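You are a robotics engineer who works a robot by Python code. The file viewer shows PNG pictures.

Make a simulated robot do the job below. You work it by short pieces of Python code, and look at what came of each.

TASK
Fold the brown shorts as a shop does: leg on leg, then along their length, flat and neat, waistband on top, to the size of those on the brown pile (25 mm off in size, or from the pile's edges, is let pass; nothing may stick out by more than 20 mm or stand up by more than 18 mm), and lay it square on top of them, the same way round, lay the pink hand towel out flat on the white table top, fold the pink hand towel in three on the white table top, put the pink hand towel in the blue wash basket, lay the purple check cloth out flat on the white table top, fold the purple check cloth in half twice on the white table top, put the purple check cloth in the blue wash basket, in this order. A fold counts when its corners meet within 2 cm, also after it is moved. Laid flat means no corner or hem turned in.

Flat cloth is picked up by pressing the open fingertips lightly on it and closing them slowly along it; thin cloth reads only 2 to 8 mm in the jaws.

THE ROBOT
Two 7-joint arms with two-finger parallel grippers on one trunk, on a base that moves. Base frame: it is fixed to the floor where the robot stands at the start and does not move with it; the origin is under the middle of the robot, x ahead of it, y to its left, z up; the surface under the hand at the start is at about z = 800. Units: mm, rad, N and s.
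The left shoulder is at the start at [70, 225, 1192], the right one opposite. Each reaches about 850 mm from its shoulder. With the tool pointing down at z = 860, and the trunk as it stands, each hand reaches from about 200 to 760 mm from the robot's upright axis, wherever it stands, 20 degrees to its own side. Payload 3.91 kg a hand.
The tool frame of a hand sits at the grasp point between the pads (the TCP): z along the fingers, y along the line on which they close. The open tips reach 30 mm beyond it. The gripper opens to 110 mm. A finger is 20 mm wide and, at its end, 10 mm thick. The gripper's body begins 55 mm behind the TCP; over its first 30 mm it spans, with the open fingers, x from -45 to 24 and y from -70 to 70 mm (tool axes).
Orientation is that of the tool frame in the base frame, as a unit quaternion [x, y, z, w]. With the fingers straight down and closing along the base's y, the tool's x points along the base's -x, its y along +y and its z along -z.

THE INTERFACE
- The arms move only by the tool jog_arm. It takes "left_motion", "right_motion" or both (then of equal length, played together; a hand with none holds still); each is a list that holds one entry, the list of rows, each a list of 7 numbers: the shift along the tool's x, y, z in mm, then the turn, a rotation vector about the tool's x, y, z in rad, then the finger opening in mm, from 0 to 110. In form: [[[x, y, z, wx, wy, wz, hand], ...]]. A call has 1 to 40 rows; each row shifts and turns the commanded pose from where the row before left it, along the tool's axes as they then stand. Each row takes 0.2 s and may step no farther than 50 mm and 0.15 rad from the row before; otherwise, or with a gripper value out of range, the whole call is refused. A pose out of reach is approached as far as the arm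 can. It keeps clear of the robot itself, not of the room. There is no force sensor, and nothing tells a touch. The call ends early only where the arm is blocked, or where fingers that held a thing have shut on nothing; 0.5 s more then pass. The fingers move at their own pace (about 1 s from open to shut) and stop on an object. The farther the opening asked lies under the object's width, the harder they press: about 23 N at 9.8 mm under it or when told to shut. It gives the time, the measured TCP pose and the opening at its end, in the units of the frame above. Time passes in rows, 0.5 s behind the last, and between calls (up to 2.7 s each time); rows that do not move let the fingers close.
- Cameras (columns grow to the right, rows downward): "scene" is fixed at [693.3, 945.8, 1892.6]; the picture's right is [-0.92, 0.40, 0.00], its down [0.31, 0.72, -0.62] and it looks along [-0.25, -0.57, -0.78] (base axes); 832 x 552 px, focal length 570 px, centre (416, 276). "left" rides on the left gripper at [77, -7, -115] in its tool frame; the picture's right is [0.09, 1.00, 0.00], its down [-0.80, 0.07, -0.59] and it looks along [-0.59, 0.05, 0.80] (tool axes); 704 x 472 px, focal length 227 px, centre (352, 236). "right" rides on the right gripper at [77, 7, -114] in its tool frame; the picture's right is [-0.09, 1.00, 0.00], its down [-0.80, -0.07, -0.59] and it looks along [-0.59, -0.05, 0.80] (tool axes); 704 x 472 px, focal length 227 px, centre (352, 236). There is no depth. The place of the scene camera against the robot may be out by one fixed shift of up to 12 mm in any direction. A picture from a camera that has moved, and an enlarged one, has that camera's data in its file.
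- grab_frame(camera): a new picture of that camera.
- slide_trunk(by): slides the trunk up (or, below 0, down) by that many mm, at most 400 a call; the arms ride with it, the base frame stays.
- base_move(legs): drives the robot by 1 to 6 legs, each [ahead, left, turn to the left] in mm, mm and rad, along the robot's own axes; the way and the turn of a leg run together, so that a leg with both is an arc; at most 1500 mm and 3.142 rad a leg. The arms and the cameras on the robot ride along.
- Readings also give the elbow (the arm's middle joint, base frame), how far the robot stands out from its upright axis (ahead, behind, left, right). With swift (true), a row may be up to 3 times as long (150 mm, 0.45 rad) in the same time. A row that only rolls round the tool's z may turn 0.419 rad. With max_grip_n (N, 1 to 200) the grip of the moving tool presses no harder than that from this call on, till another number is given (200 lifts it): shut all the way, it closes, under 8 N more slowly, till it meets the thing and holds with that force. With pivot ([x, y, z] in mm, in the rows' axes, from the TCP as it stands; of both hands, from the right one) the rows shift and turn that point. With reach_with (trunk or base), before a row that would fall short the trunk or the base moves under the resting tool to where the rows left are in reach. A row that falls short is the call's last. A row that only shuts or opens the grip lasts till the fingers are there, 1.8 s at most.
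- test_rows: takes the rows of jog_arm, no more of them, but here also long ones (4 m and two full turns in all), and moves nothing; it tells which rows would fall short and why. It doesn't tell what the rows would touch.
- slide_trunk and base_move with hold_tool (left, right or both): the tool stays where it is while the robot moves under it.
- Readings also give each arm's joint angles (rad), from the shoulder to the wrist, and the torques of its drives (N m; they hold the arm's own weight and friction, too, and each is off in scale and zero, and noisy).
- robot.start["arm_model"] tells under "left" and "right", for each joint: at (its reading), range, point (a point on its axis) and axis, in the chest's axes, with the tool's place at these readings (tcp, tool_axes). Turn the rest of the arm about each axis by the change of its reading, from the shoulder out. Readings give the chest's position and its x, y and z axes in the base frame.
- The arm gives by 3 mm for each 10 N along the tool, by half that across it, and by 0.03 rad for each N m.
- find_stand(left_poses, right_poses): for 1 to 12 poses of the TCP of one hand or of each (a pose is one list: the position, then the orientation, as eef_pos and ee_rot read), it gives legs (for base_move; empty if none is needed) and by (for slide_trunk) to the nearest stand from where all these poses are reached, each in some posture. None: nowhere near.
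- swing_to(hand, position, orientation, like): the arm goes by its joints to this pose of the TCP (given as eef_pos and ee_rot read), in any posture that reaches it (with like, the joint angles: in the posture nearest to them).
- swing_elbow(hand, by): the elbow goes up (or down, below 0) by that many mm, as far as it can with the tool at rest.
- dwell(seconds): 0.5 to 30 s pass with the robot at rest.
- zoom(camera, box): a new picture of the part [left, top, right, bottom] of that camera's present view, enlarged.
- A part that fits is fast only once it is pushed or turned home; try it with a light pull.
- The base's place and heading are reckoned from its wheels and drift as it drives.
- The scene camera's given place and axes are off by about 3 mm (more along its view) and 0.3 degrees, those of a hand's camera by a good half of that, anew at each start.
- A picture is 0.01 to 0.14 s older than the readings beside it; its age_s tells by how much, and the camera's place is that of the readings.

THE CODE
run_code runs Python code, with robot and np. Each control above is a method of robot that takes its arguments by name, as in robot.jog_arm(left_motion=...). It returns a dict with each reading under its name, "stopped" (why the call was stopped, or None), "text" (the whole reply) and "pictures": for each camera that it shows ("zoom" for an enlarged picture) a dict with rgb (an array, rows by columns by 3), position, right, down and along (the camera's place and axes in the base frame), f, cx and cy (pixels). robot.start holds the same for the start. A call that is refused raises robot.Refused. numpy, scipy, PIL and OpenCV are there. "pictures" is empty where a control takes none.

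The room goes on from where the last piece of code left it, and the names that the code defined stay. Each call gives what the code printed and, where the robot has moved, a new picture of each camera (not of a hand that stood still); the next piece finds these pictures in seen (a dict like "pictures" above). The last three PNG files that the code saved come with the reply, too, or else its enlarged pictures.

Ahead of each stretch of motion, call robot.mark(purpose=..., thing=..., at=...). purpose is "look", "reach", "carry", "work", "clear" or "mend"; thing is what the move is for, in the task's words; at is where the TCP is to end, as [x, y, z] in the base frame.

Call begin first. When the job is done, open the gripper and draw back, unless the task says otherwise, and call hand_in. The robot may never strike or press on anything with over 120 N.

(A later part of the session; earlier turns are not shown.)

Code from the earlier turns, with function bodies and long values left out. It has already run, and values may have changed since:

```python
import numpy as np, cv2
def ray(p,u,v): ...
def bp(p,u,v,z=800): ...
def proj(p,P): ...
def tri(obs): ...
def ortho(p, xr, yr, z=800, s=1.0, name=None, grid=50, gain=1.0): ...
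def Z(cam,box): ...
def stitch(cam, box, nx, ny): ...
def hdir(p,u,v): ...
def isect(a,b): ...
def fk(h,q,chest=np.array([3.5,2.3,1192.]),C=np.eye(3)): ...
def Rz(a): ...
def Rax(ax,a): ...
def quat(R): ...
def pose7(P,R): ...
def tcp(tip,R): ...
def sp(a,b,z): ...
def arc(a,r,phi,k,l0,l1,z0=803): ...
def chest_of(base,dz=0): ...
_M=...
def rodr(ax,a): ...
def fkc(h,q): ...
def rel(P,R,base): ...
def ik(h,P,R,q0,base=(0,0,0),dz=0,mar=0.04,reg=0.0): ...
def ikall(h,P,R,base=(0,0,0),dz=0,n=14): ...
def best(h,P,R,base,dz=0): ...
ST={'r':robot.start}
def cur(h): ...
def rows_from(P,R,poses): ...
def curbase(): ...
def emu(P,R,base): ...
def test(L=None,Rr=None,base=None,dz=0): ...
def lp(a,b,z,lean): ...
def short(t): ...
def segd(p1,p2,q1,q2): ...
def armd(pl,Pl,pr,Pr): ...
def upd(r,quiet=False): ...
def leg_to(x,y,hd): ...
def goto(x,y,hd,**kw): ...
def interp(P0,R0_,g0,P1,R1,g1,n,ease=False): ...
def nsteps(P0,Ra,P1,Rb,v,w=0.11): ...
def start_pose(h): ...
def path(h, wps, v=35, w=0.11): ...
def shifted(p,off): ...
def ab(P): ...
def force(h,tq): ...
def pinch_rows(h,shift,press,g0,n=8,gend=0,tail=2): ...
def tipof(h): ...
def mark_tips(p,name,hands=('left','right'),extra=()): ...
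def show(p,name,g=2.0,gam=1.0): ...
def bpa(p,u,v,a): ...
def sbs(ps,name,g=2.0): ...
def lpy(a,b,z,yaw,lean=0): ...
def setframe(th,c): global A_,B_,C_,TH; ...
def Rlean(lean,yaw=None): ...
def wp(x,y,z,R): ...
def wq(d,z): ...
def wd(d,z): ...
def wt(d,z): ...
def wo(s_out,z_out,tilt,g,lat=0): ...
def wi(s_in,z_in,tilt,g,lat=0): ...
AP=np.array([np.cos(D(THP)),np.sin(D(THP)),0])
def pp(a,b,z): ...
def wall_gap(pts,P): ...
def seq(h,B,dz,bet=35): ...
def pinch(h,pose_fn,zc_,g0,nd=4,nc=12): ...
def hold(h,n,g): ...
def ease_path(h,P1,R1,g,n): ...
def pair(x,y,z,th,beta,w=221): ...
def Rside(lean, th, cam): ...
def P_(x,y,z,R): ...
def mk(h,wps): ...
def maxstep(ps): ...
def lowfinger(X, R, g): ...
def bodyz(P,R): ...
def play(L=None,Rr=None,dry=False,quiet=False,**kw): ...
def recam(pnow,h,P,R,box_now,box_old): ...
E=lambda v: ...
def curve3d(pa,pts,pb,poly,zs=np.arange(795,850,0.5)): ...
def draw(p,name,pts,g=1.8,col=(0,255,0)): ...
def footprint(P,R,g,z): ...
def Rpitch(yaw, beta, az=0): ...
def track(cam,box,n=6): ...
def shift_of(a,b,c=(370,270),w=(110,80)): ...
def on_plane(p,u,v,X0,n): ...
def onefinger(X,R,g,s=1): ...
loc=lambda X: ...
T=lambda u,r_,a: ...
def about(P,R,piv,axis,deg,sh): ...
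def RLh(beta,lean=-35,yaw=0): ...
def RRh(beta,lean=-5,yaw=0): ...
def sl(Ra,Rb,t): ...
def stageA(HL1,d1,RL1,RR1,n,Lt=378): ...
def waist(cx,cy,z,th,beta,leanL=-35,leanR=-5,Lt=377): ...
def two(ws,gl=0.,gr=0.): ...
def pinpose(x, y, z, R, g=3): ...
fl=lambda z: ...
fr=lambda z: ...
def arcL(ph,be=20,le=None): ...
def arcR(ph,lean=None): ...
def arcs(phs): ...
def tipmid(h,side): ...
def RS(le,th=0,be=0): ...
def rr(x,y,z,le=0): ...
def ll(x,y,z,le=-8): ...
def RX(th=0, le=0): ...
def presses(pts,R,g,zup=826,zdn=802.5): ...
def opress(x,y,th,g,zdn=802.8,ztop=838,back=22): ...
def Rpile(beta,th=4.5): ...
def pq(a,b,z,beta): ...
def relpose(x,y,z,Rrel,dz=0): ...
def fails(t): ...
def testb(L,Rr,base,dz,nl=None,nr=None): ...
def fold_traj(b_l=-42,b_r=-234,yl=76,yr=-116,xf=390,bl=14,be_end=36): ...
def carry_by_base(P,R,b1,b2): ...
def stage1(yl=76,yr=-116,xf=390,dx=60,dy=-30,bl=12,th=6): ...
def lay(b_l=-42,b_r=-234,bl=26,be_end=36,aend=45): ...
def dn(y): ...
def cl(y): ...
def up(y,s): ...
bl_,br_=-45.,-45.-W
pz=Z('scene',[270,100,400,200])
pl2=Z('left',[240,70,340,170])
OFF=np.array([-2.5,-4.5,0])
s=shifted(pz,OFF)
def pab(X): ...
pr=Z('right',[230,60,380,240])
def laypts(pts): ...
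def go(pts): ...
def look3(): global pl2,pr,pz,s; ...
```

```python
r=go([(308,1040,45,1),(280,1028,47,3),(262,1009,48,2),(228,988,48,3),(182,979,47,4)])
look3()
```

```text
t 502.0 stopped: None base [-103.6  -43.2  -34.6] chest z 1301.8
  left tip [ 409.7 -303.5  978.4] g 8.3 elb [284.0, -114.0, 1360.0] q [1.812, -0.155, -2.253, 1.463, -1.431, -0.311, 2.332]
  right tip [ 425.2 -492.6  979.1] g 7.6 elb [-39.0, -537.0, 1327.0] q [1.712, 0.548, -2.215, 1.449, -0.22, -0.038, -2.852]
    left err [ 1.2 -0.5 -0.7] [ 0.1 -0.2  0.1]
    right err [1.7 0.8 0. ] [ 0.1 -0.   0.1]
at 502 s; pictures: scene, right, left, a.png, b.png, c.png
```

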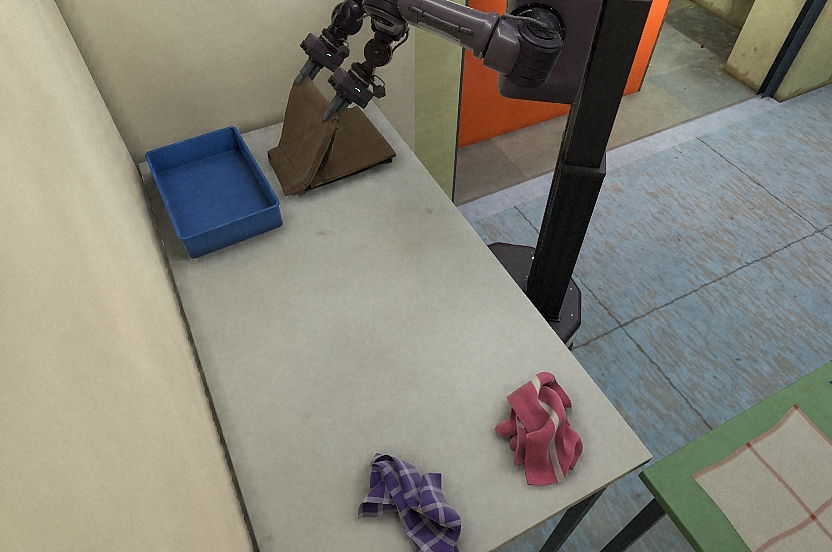

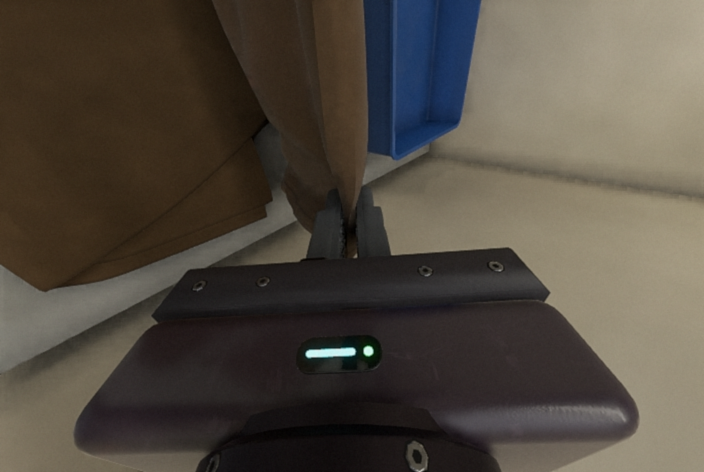

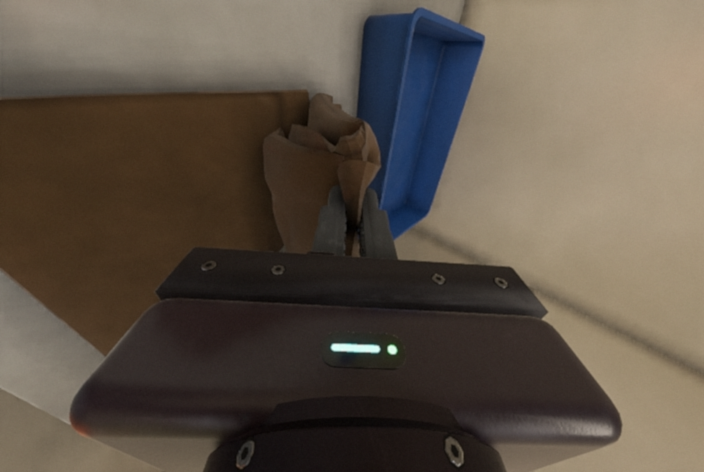

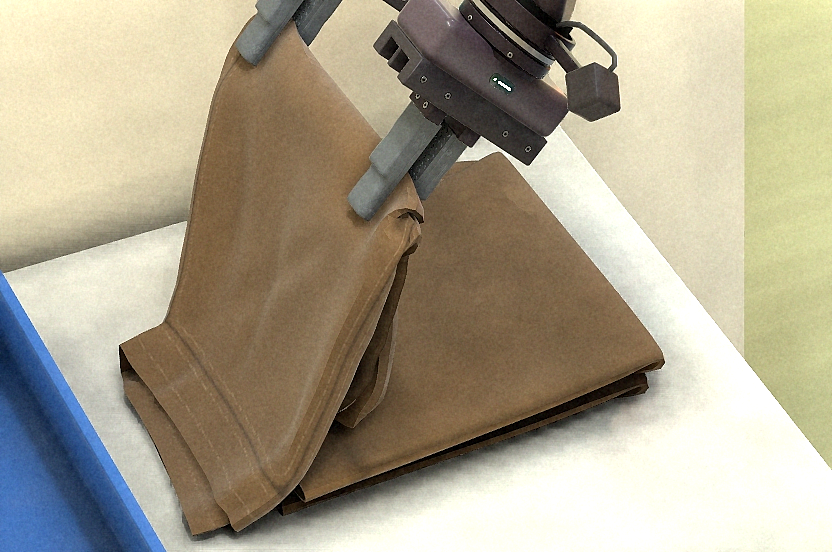

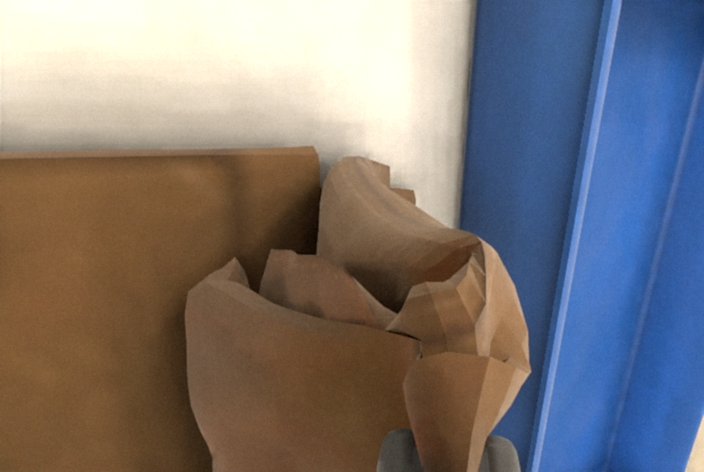

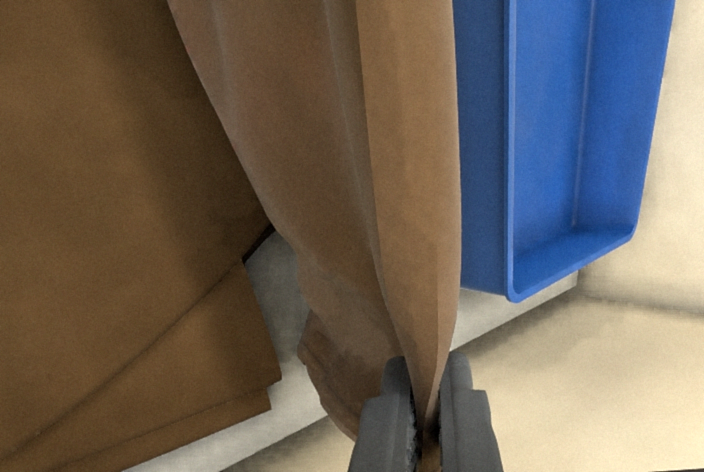

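```python
def armpts(h):
    s_=ST['r'];q=np.array(s_[h+'_joint angles']);p,T_,pts,axs=fkc(h,q)
    c=np.array(s_['chest position']);C=Rz(curbase()[2]);return pts@C.T+c,C@p+c
pts,P=armpts('right');print(pts.round(0),P,cur('right')[0],wall_gap(pts,P))
r=go([(150,945,43,3),(105,900,39,4)])
pts,P=armpts('right');print(pts.round(0),wall_gap(pts,P))
look3()
```

```text
[[-133. -217. 1302.]
 [-173. -274. 1302.]
 [-137. -356. 1313.]
 [ -37. -541. 1328.]
 [ 208. -513. 1185.]
 [ 263. -505. 1133.]
 [ 303. -502. 1096.]] [ 401.85 -494.01 1004.65] [ 403.3 -494.4  999.5] 99.64124997007761
t 504.1 stopped: None base [-103.5  -43.2  -34.6] chest z 1301.8
  left tip [ 332.1 -309.4  899.8] g 8.3 elb [266.0, -137.0, 1311.1] q [1.648, -0.253, -2.253, 1.407, -1.386, -0.3, 2.412]
  right tip [ 347.3 -499.2  899.8] g 7.6 elb [-62.0, -548.0, 1310.0] q [1.655, 0.632, -2.307, 1.539, -0.218, -0.077, -2.911]
    left err [ 0.3 -0.4 -0.3] [ 0.2 -0.3 -0. ]
    right err [ 0.5  0.2 -0.3] [ 0.  -0.2  0.2]
[[-134. -217. 1302.]
 [-174. -275. 1302.]
 [-145. -360. 1308.]
 [ -61. -554. 1310.]
 [ 160. -521. 1133.]
 [ 207. -511. 1074.]
 [ 241. -509. 1032.]] 92.76722864786463
at 504 s; pictures: scene, right, left, a.png, b.png, c.png
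```

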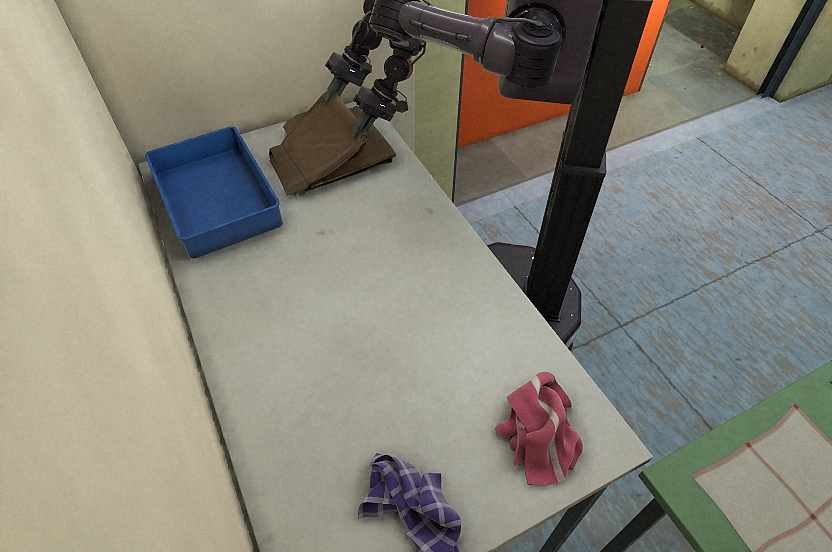

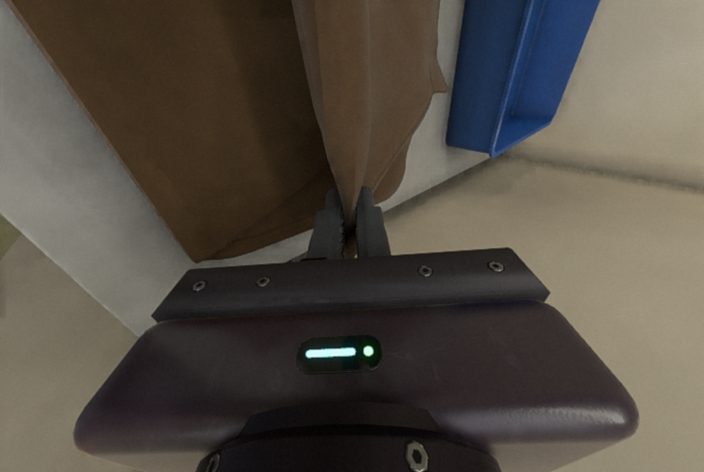

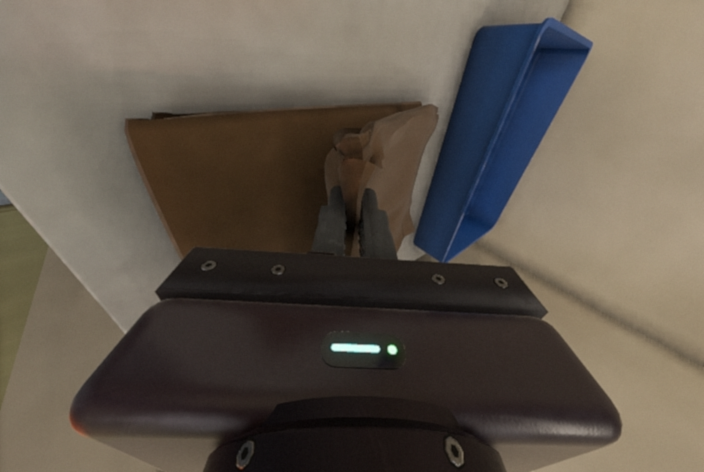

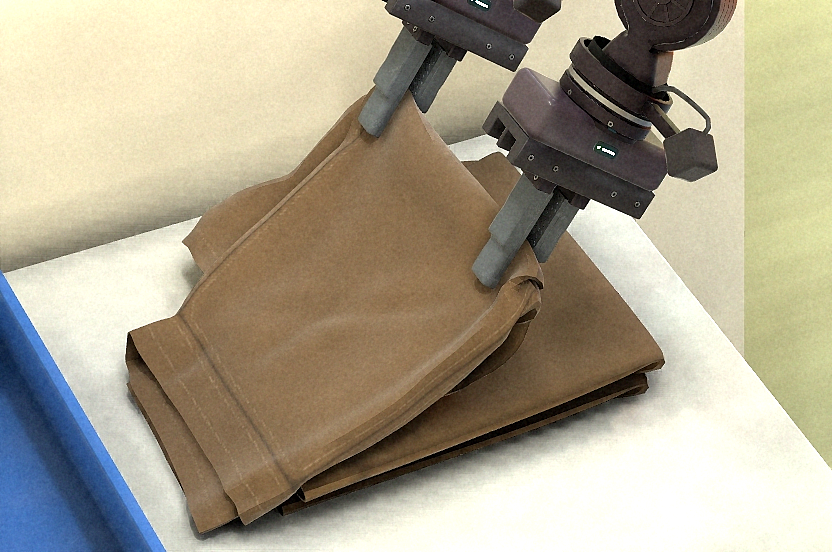

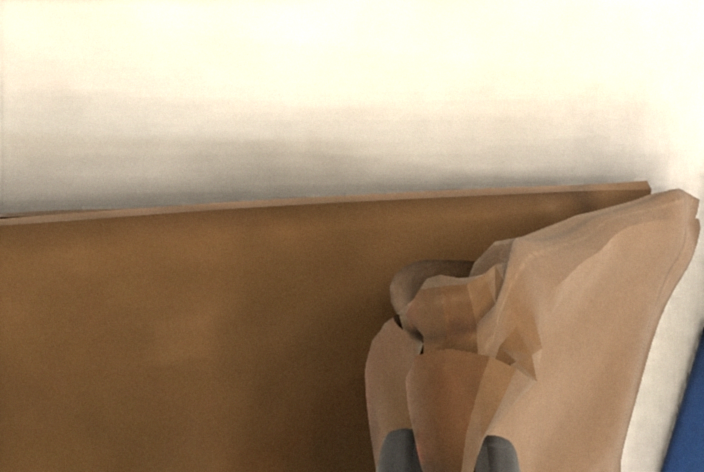

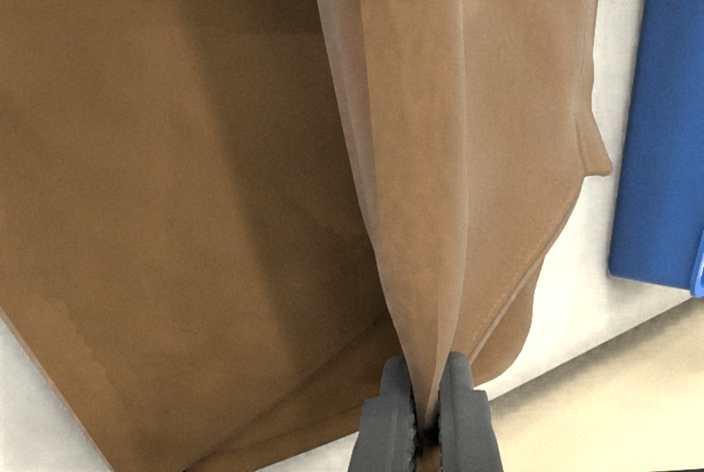

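```python
for be in (36,34,32):
    Lq,Rq=laypts([(68,868,37),(38,848,be)]);print(be,fails(test(Lq,Rq)))
r=go([(68,868,36,3),(38,848,33,4)])
pts,P=armpts('right');print(pts.round(0),wall_gap(pts,P))
pz=Z('scene',[270,85,420,200]);show(pz,'a.png',1.8);s=shifted(pz,OFF)
pl2=Z('left',[200,40,620,260]);show(pl2,'b.png',2.0)
pr=Z('right',[200,0,560,250]);show(pr,'c.png',2.0)
```

```text
36 {}
34 {}
32 {}
t 506.3 stopped: None base [-103.5  -43.2  -34.6] chest z 1301.8
  left tip [ 265.8 -314.9  848.2] g 8.6 elb [245.0, -150.0, 1272.0] q [1.508, -0.333, -2.244, 1.33, -1.356, -0.304, 2.449]
  right tip [ 280.6 -504.   848.1] g 7.6 elb [-82.0, -556.0, 1298.0] q [1.616, 0.7, -2.381, 1.6, -0.22, -0.103, -2.964]
    left err [ 0.8 -0.5  0.1] [ 0.1 -0.3  0.1]
    right err [0.6 0.8 0. ] [-0.  -0.2  0.2]
[[-135. -217. 1302.]
 [-175. -275. 1302.]
 [-151. -361. 1305.]
 [ -82. -561. 1298.]
 [ 119. -525. 1099.]
 [ 158. -515. 1036.]
 [ 189. -512.  990.]] 91.13321536661128
at 506 s; pictures: scene, right, left, a.png, b.png, c.png
```

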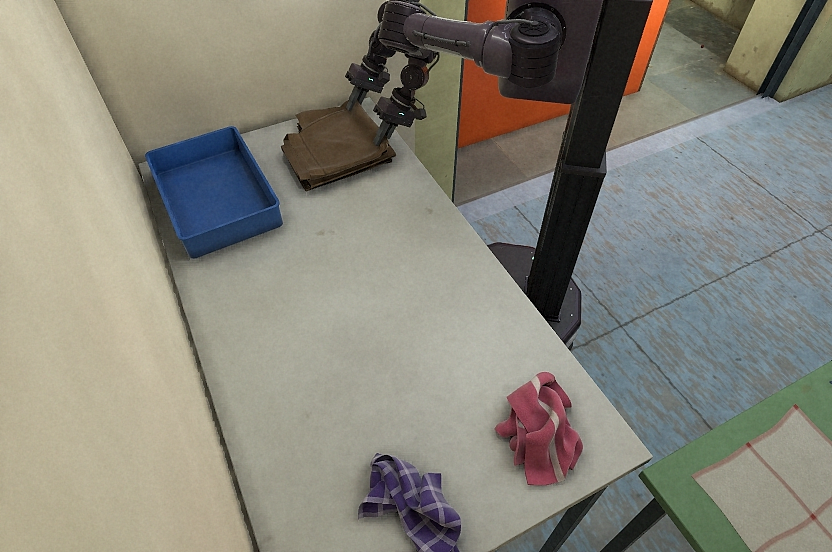

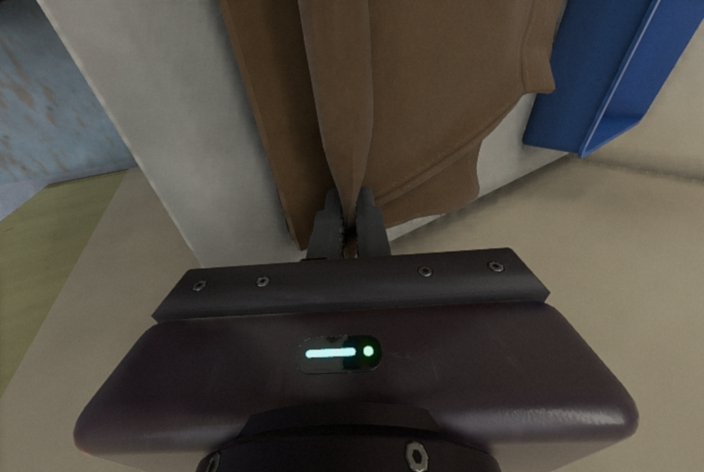

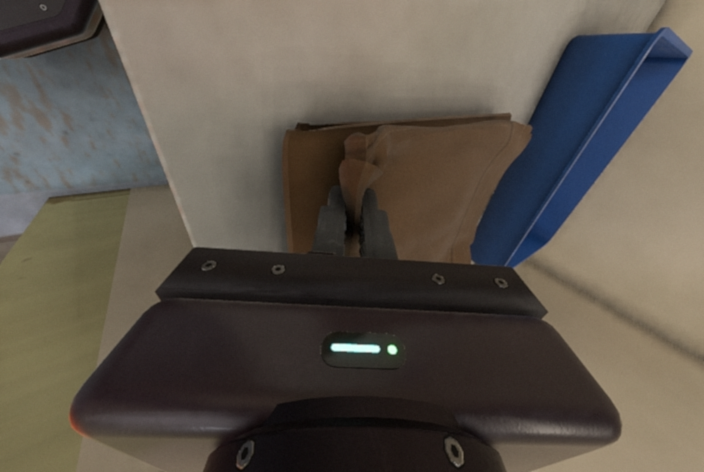

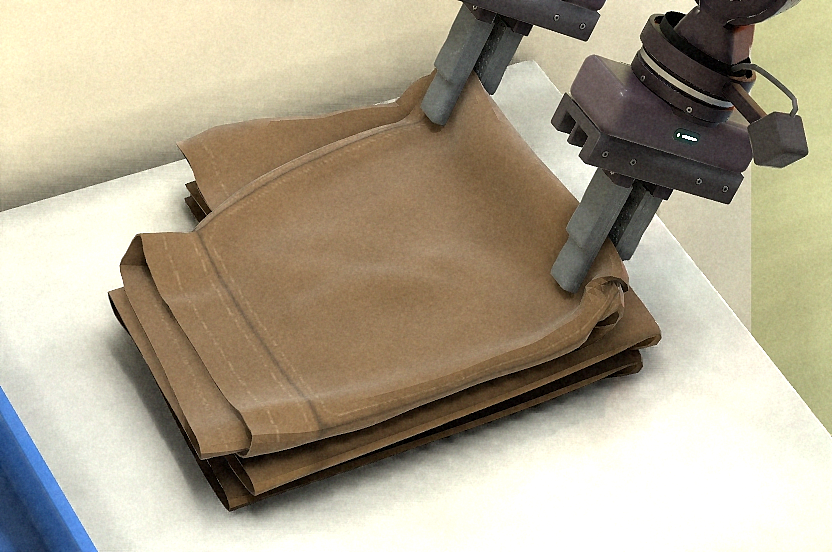

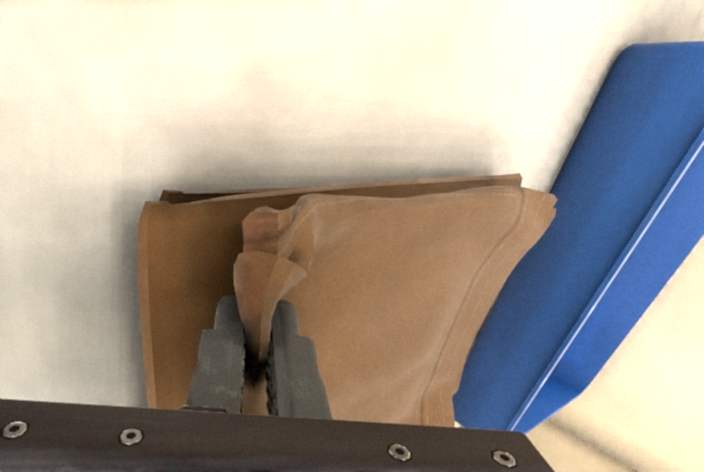

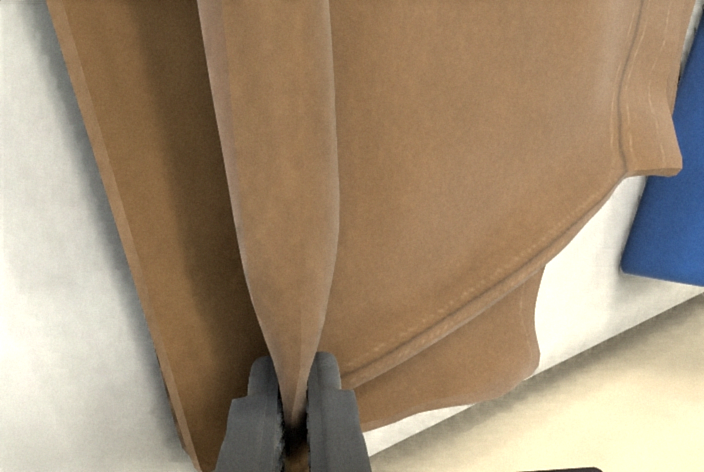

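```python
pl3=Z('left',[470,100,545,150]);show(pl3,'a.png',2.0)
ps3=Z('scene',[295,160,335,187]);show(ps3,'b.png',2.0);s3=shifted(ps3,OFF)
pr3=Z('right',[420,30,580,230]);show(pr3,'c.png',2.0)
```

```text
at 506 s; pictures: a.png, b.png, c.png
```

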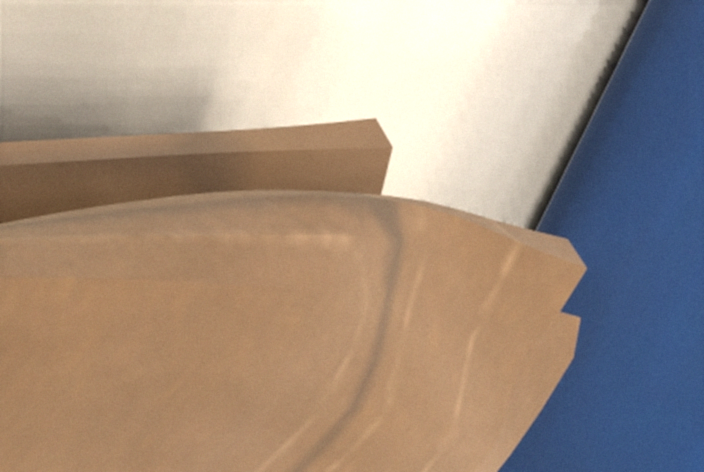

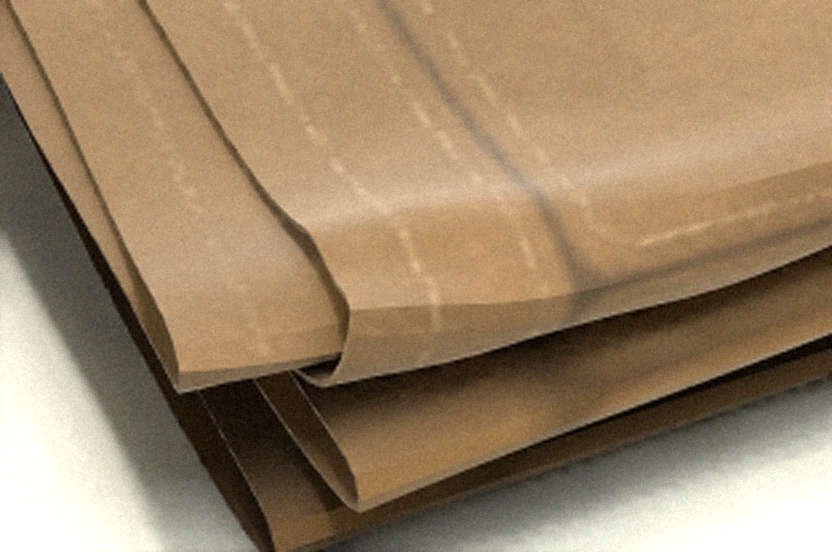

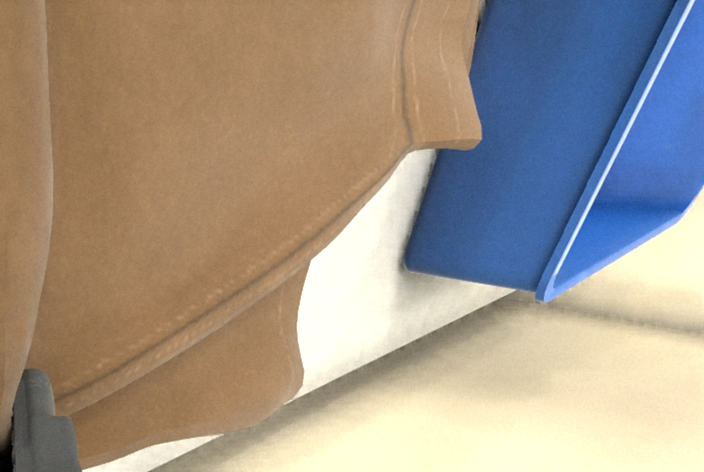

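```python
for n,a,b in [('pile corner',(358,510),(377,120)),('pile corner top',(356,478),(392,148)),('outer',(350,310),(586,268)),('outer low',(335,380),(568,238)),('inner',(178,372),(575,355)),('inner2',(180,390),(580,318)),('band line',(583,290),(400,228))]:
    X,e=tri([(s3,*a),(pl3,*b)]);print(n,pab(X),e)
for n,a,b in [('waist R',(140,234),(482,140)),('band R',(197,231),(410,150)),('hem',(178,145),(295,398))]:
    X,e=tri([(s,*a),(pr3,*b)]);print(n,pab(X),e)
print('pile fold corner',pab(tri([(s,660,340),(pl2,147,205)])[0]))
```

```text
pile corner [269.    7.7 821.5] [np.float64(0.3), np.float64(0.3)]
pile corner top [267.4   5.  825.6] [np.float64(0.1), np.float64(0.1)]
outer [261.   -2.4 854.6] [np.float64(0.4), np.float64(0.4)]
outer low [267.5   1.  847.1] [np.float64(2.0), np.float64(2.0)]
inner [290.1 -13.7 846.2] [np.float64(1.5), np.float64(1.5)]
inner2 [291.1 -10.1 844.7] [np.float64(1.0), np.float64(1.0)]
band line [222.3   2.8 849. ] [np.float64(1.2), np.float64(1.2)]
waist R [ 257.9 -190.   866.1] [np.float64(0.2), np.float64(0.2)]
band R [ 223.5 -189.5  856.6] [np.float64(0.0), np.float64(0.0)]
hem [ 200.8 -287.8  849.4] [np.float64(0.7), np.float64(0.7)]
pile fold corner [  3.8  -2.2 824. ]
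at 506 s; pictures: none, as the robot has not moved
```

```python
r=go([(25,845,32,3)])
def rel_(b):
    P,R=pq(25,b,845,32);ax=R[:,2]
    return [(P,R,26.,3),(P-ax*22+np.array([0,0,3]),R,30.,2),(P-ax*46+np.array([0,0,16]),Rpile(28),30.,2),(*pq(45,b,915,12),30.,3)]
L=path('left',rel_(bl_));Rr=path('right',rel_(br_))
t=play(L,Rr,dry=True);print(t,maxstep(L))
if 'every row' in t:
    robot.mark(purpose='clear',thing='brown shorts',at=list(L[-1][0]))
    r=play(L,Rr)
pts,P=armpts('right');print(wall_gap(pts,P))
pz=Z('scene',[270,85,420,200]);show(pz,'a.png',1.8);s=shifted(pz,OFF)
pl2=Z('left',[200,40,620,260]);show(pl2,'b.png',2.0)
pr=Z('right',[200,0,560,250]);show(pr,'c.png',2.0)
```

```text
t 507.5 stopped: None base [-103.5  -43.2  -34.6] chest z 1300.7
  left tip [ 253.4 -315.3  845.7] g 8.6 elb [240.0, -153.0, 1272.0] q [1.511, -0.354, -2.248, 1.339, -1.351, -0.288, 2.471]
  right tip [ 268.6 -504.9  845.9] g 7.9 elb [-89.0, -558.0, 1299.0] q [1.627, 0.726, -2.393, 1.627, -0.223, -0.103, -2.974]
    left err [1.2 0.  0.6] [ 0.1 -0.5 -0. ]
    right err [1.5 0.8 0.8] [ 0.3 -0.4  0.2]
every row is in reach (np.float64(0.093), np.float64(19.1))
t 516.1 stopped: None base [-103.6  -43.2  -34.6] chest z 1300.6
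  left tip [ 273.4 -311.8  914.9] g 29.9 elb [317.0, -83.0, 1337.0] q [1.724, 0.0, -2.07, 1.567, -1.203, -0.014, 2.241]
  right tip [ 288.5 -502.8  914.1] g 30.2 elb [-23.0, -523.0, 1356.0] q [1.822, 0.468, -2.323, 1.477, -0.745, 0.204, -2.768]
    left err [ 1.4  2.  -0.1] [-0.1 -0.1 -0.1]
    right err [ 1.5  1.3 -0.9] [ 0.2 -0.2  0.2]
112.2447635478391
at 516 s; pictures: scene, right, left, a.png, b.png, c.png
```

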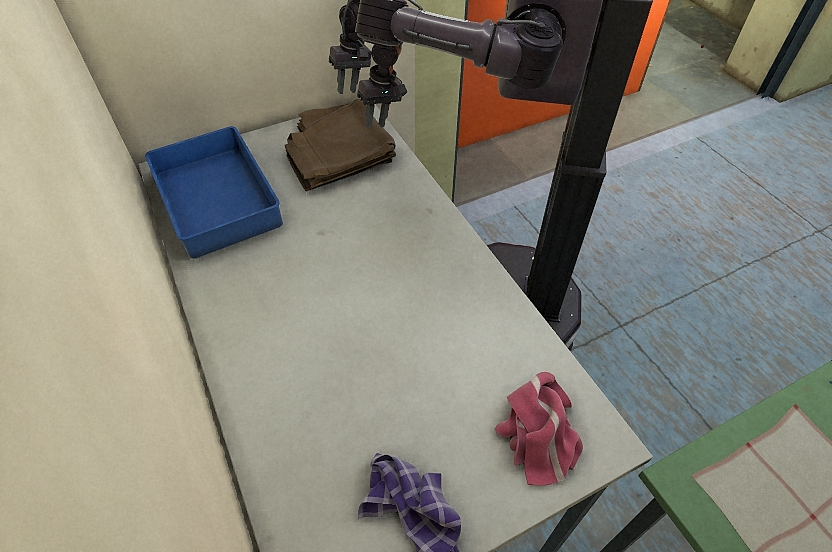

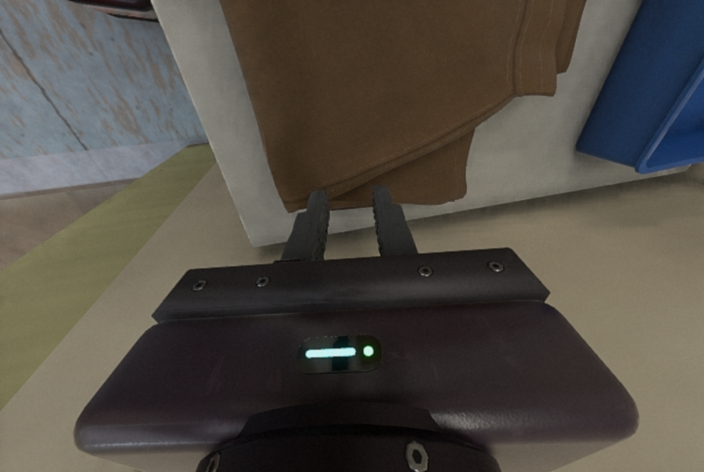

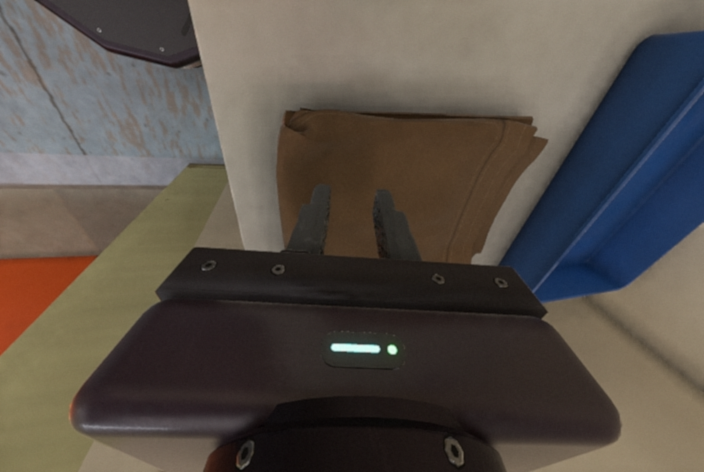

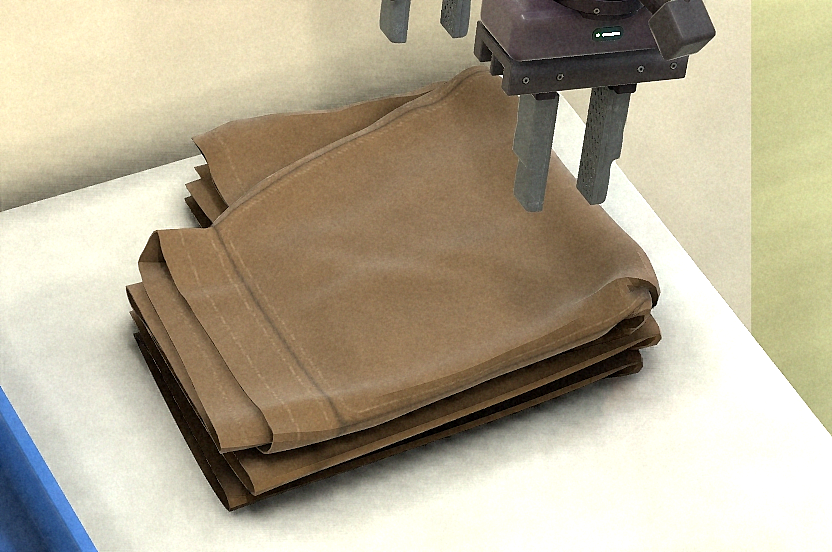

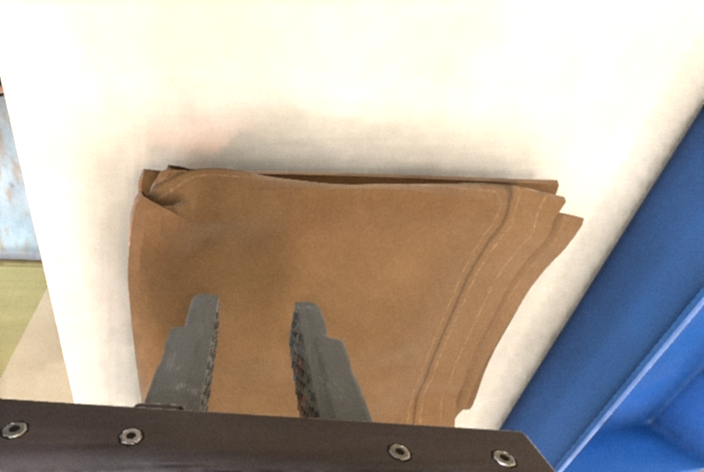

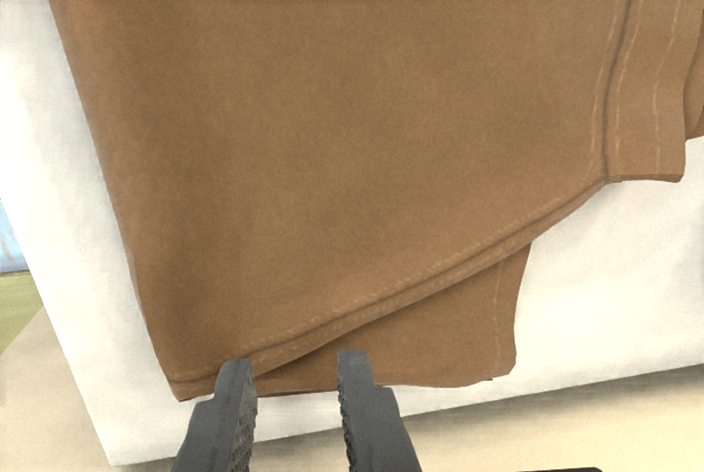

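```python
ps3=Z('scene',[360,130,405,166]);show(ps3,'a.png',2.0);s3=shifted(ps3,OFF)
pl3=Z('left',[265,95,345,160]);show(pl3,'b.png',2.0)
ps4=Z('scene',[280,92,380,158]);show(ps4,'c.png',2.0);s4=shifted(ps4,OFF)
for n,a,b in [('pile corner',(254,495),(557,181)),('inner',(221,452),(583,219)),('outer',(272,440),(564,200)),('band',(339,418),(510,192))]:
    X,e=tri([(s,*a),(pl2,*b)]);print(n,pab(X),e)
for n,a,b in [('waist R',(158,230),(683,180)),('band R',(213,228),(608,181)),('hem',(192,137),(513,374)),('fold R',(482,66),(175,385)),('pleat',(139,262),(690,140))]:
    X,e=tri([(s,*a),(pr,*b)]);print(n,pab(X),e)
```

```text
pile corner [269.    7.7 821. ] [np.float64(0.3), np.float64(0.3)]
inner [278.9 -10.  843.9] [np.float64(0.1), np.float64(0.1)]
outer [250.8   0.7 848.9] [np.float64(0.7), np.float64(0.7)]
band [209.8   2.7 849.3] [np.float64(1.6), np.float64(1.6)]
waist R [ 246.6 -191.7  864.4] [np.float64(0.4), np.float64(0.4)]
band R [ 213.8 -189.3  855.7] [np.float64(0.3), np.float64(0.3)]
hem [ 190.7 -288.3  851. ] [np.float64(0.1), np.float64(0.1)]
fold R [  -0.1 -253.3  863.1] [np.float64(4.4), np.float64(4.4)]
pleat [ 262.1 -179.8  851.1] [np.float64(3.6), np.float64(3.6)]
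at 516 s; pictures: a.png, b.png, c.png
```

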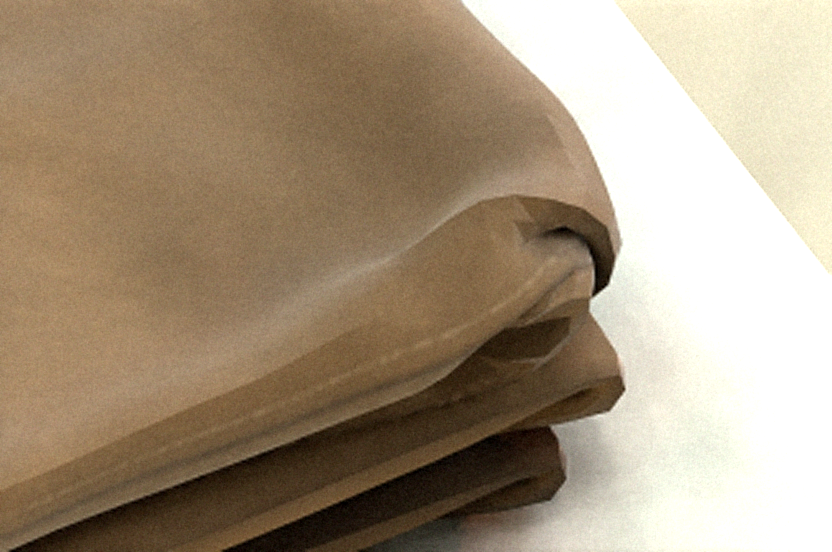

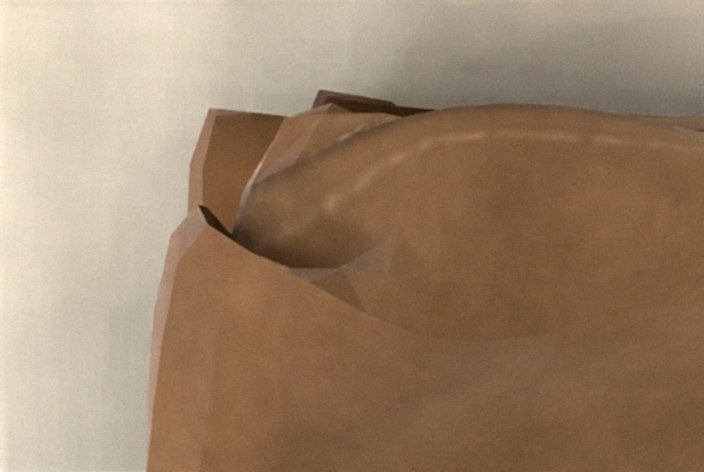

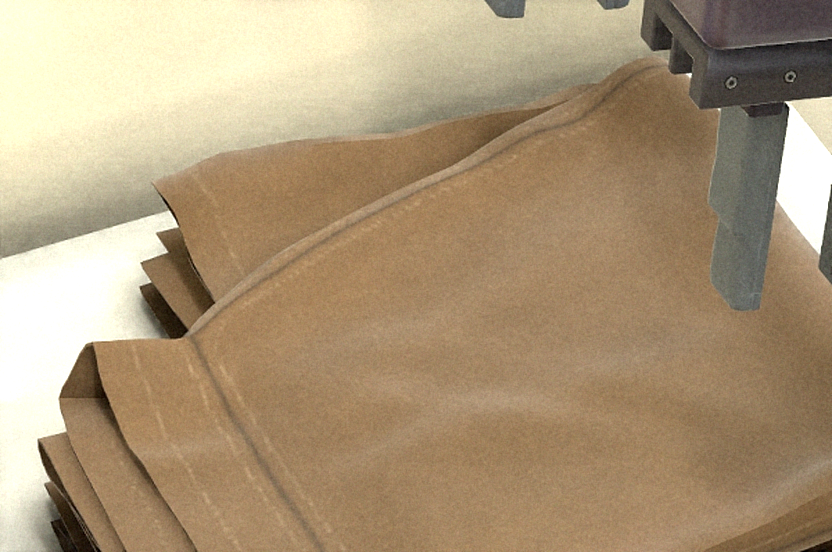

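```python
for n,a,b in [('pile fold',(625,388),(208,110)),('ridge top',(520,197),(310,283)),('ridge2',(605,222),(208,228)),('ridge3',(614,268),(200,207)),('bunch',(592,262),(248,190)),('edge',(470,352),(430,112))]:
    X,e=tri([(s3,*a),(pl3,*b)]);print(n,pab(X),e)
def c3(pa,pts,pb,poly,zs=np.arange(825,880,0.5)):
    poly=np.array(poly,float);dense=np.concatenate([np.linspace(a,b,60) for a,b in zip(poly,poly[1:])])
    for u,v in pts:
        X=np.array([bp(pa,u,v,z) for z in zs]);uv=proj(pb,X)
        d=np.min(np.linalg.norm(uv[:,None]-dense[None],axis=2),axis=1);i=d.argmin()
        print((u,v),pab(X[i]),d[i].round(1))
print('side seam')
c3(pr,[(570,203),(500,245),(420,285),(330,322),(260,355),(200,378)],s4,[(195,338),(240,298),(290,262),(360,222),(440,182),(520,142),(575,120),(620,80),(660,65)])
print('hem edge')
c3(pr,[(490,380),(450,386),(400,385)],s4,[(153,182),(190,165),(220,153),(310,140),(400,132),(480,112),(580,86)])
```

```text
pile fold [  2.7   0.  827.4] [np.float64(1.5), np.float64(1.5)]
ridge top [ 15.  -10.8 868.3] [np.float64(4.0), np.float64(4.0)]
ridge2 [  2.8  -5.8 862.1] [np.float64(1.5), np.float64(1.5)]
ridge3 [  1.6  -5.9 850.9] [np.float64(1.2), np.float64(1.2)]
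bunch [  7.1  -3.1 856.3] [np.float64(1.5), np.float64(1.5)]
edge [ 30.6   1.8 846.9] [np.float64(5.5), np.float64(5.5)]
side seam
(570, 203) [ 194.9 -196.4  857.5] 0.2
(500, 245) [ 160.1 -210.   860. ] 0.5
(420, 285) [ 121.5 -223.6  858. ] 0.3
(330, 322) [  75.3 -234.6  858.5] 0.5
(260, 355) [  39.3 -247.7  853.5] 0.5
(200, 378) [   8.2 -250.   863. ] 0.3
hem edge
(490, 380) [ 174.6 -288.6  852.5] 0.1
(450, 386) [ 149.2 -288.2  851.5] 0.7
(400, 385) [ 118.1 -282.4  849.5] 0.6
at 516 s; pictures: none, as the robot has not moved
```

```python
def pz_(a,b,z,be=0,le=0,th=4.5):
    R=Rax(AP,le)@Rpile(be,th);return P_(*pp(a,b,z),R)
def pr_(a,b,zd,be=0,le=0,g=33.,zu=876,n=3,th=4.5):
    return [(*pz_(a,b,zu,be,le,th),g,n),(*pz_(a,b,zd+8,be,le,th),g,2),(*pz_(a,b,zd,be,le,th),g,1),(*pz_(a,b,zd,be,le,th),g,1)]
L=path('left',pr_(24,-100,832,n=4));Rr=path('right',pr_(152,-279,826,le=-8,n=4))
t=play(L,Rr,dry=True);print(t,maxstep(L),maxstep(Rr))
if 'every row' in t:
    robot.mark(purpose='work',thing='brown shorts',at=list(L[-1][0]))
    r=play(L,Rr)
    print(wall_gap(*armpts('right')))
    pz=Z('scene',[270,85,420,200]);show(pz,'a.png',1.8)
```

```text
right hand would fall short: row 4, 5, 6, 7 (row 4: the arm would meet the other arm; short by 25.0 mm and 0.052 rad; the last pose is in reach with the trunk moved by -50.0 mm) (np.float64(0.052), np.float64(18.0)) (np.float64(0.063), np.float64(31.4))
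at 516 s; pictures: scene
```

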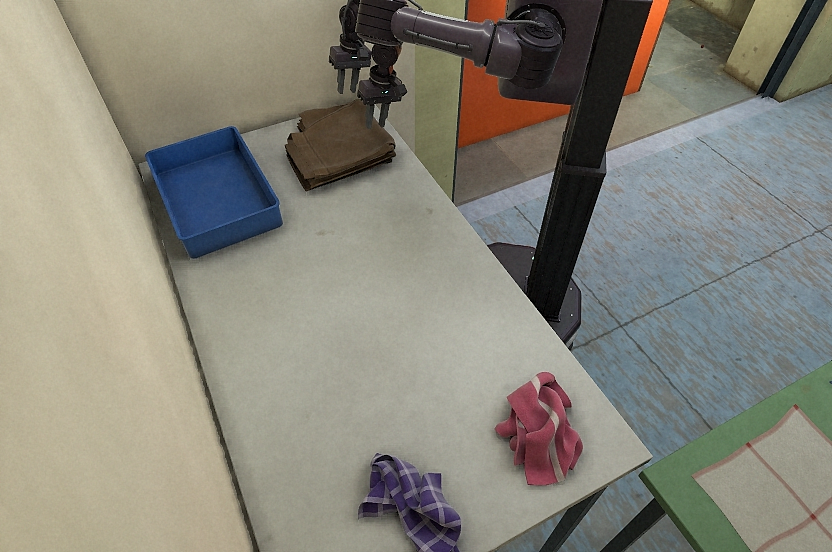

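```python
def dry2(lp_,rp_):
    Lq=[(*pz_(*x),33) for x in lp_];Rq=[(*pz_(*x),33) for x in rp_]
    return fails(test(Lq,Rq))
print(dry2([(215,-8,876),(215,-8,826)],[(222,-187,876),(222,-187,826)]))
print(dry2([(215,-8,876,8),(215,-8,826,8)],[(222,-187,876,8),(222,-187,826,8)]))
print(dry2([(120,-8,876),(120,-8,830)],[(152,-279,876,0,-8),(152,-279,826,0,-8)]))
print(dry2([(120,-8,876),(120,-8,830)],[(152,-279,876,8,-8),(152,-279,826,8,-8)]))
print(dry2([(28,-10,876),(28,-10,830)],[(118,-224,876),(118,-224,826)]))
print(dry2([(24,-55,876),(24,-55,830)],[(28,-245,876),(28,-245,826)]))
print(dry2([(24,-100,876),(24,-100,830)],[(20,-290,900),(20,-290,900)]))
print(dry2([(24,20,900),(24,20,900)],[(24,-195,876),(24,-150,830)]))
```

```text
{'right': ('1, 2', 'joint 3 at its end (1 is at the shoulder)', '55.0')}
{'right': ('1, 2', 'joint 3 at its end (1 is at the shoulder)', '25.0')}
{'right': ('1, 2', 'joint 3, 7 at its end (1 is at the shoulder)', '17.0')}
{}
{}
{}
{}
{}
at 516 s; pictures: scene
```

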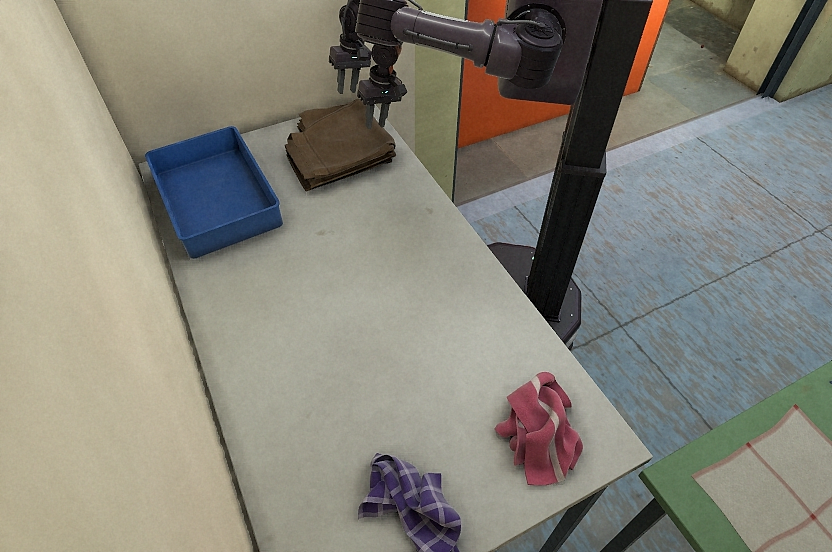

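```python
L=path('left',pr_(24,-55,832,n=3));Rr=path('right',pr_(26,-246,832,n=3))
t=play(L,Rr,dry=True);print(t,maxstep(L),maxstep(Rr))
if 'every row' in t:
    robot.mark(purpose='work',thing='brown shorts',at=list(L[-1][0]))
    r=play(L,Rr)
    print(wall_gap(*armpts('right')))
    pz=Z('scene',[270,85,420,200]);show(pz,'a.png',1.8)
print(dry2([(215,30,900)]*2,[(240,-187,876,18),(240,-187,826,18)]))
```

```text
every row is in reach (np.float64(0.07), np.float64(18.0)) (np.float64(0.07), np.float64(18.0))
t 518.0 stopped: None base [-103.6  -43.2  -34.6] chest z 1301.7
  left tip [ 253.7 -324.6  839.5] g 32.8 elb [318.0, -84.0, 1280.0] q [1.534, -0.002, -2.119, 1.354, -1.021, 0.066, 2.073]
  right tip [ 272.  -513.9  838.4] g 33.1 elb [32.0, -488.0, 1304.0] q [1.628, 0.255, -2.405, 1.138, -0.806, 0.36, -2.817]
    left err [1.8 1.  7.5] [-0.5 -0.3  0.1]
    right err [3.  1.8 6.4] [ 0.  -0.6 -0. ]
106.4022061127381
{'right': ('2', 'joint 3 at its end (1 is at the shoulder)', '49.0')}
at 518 s; pictures: scene, right, left, a.png
```

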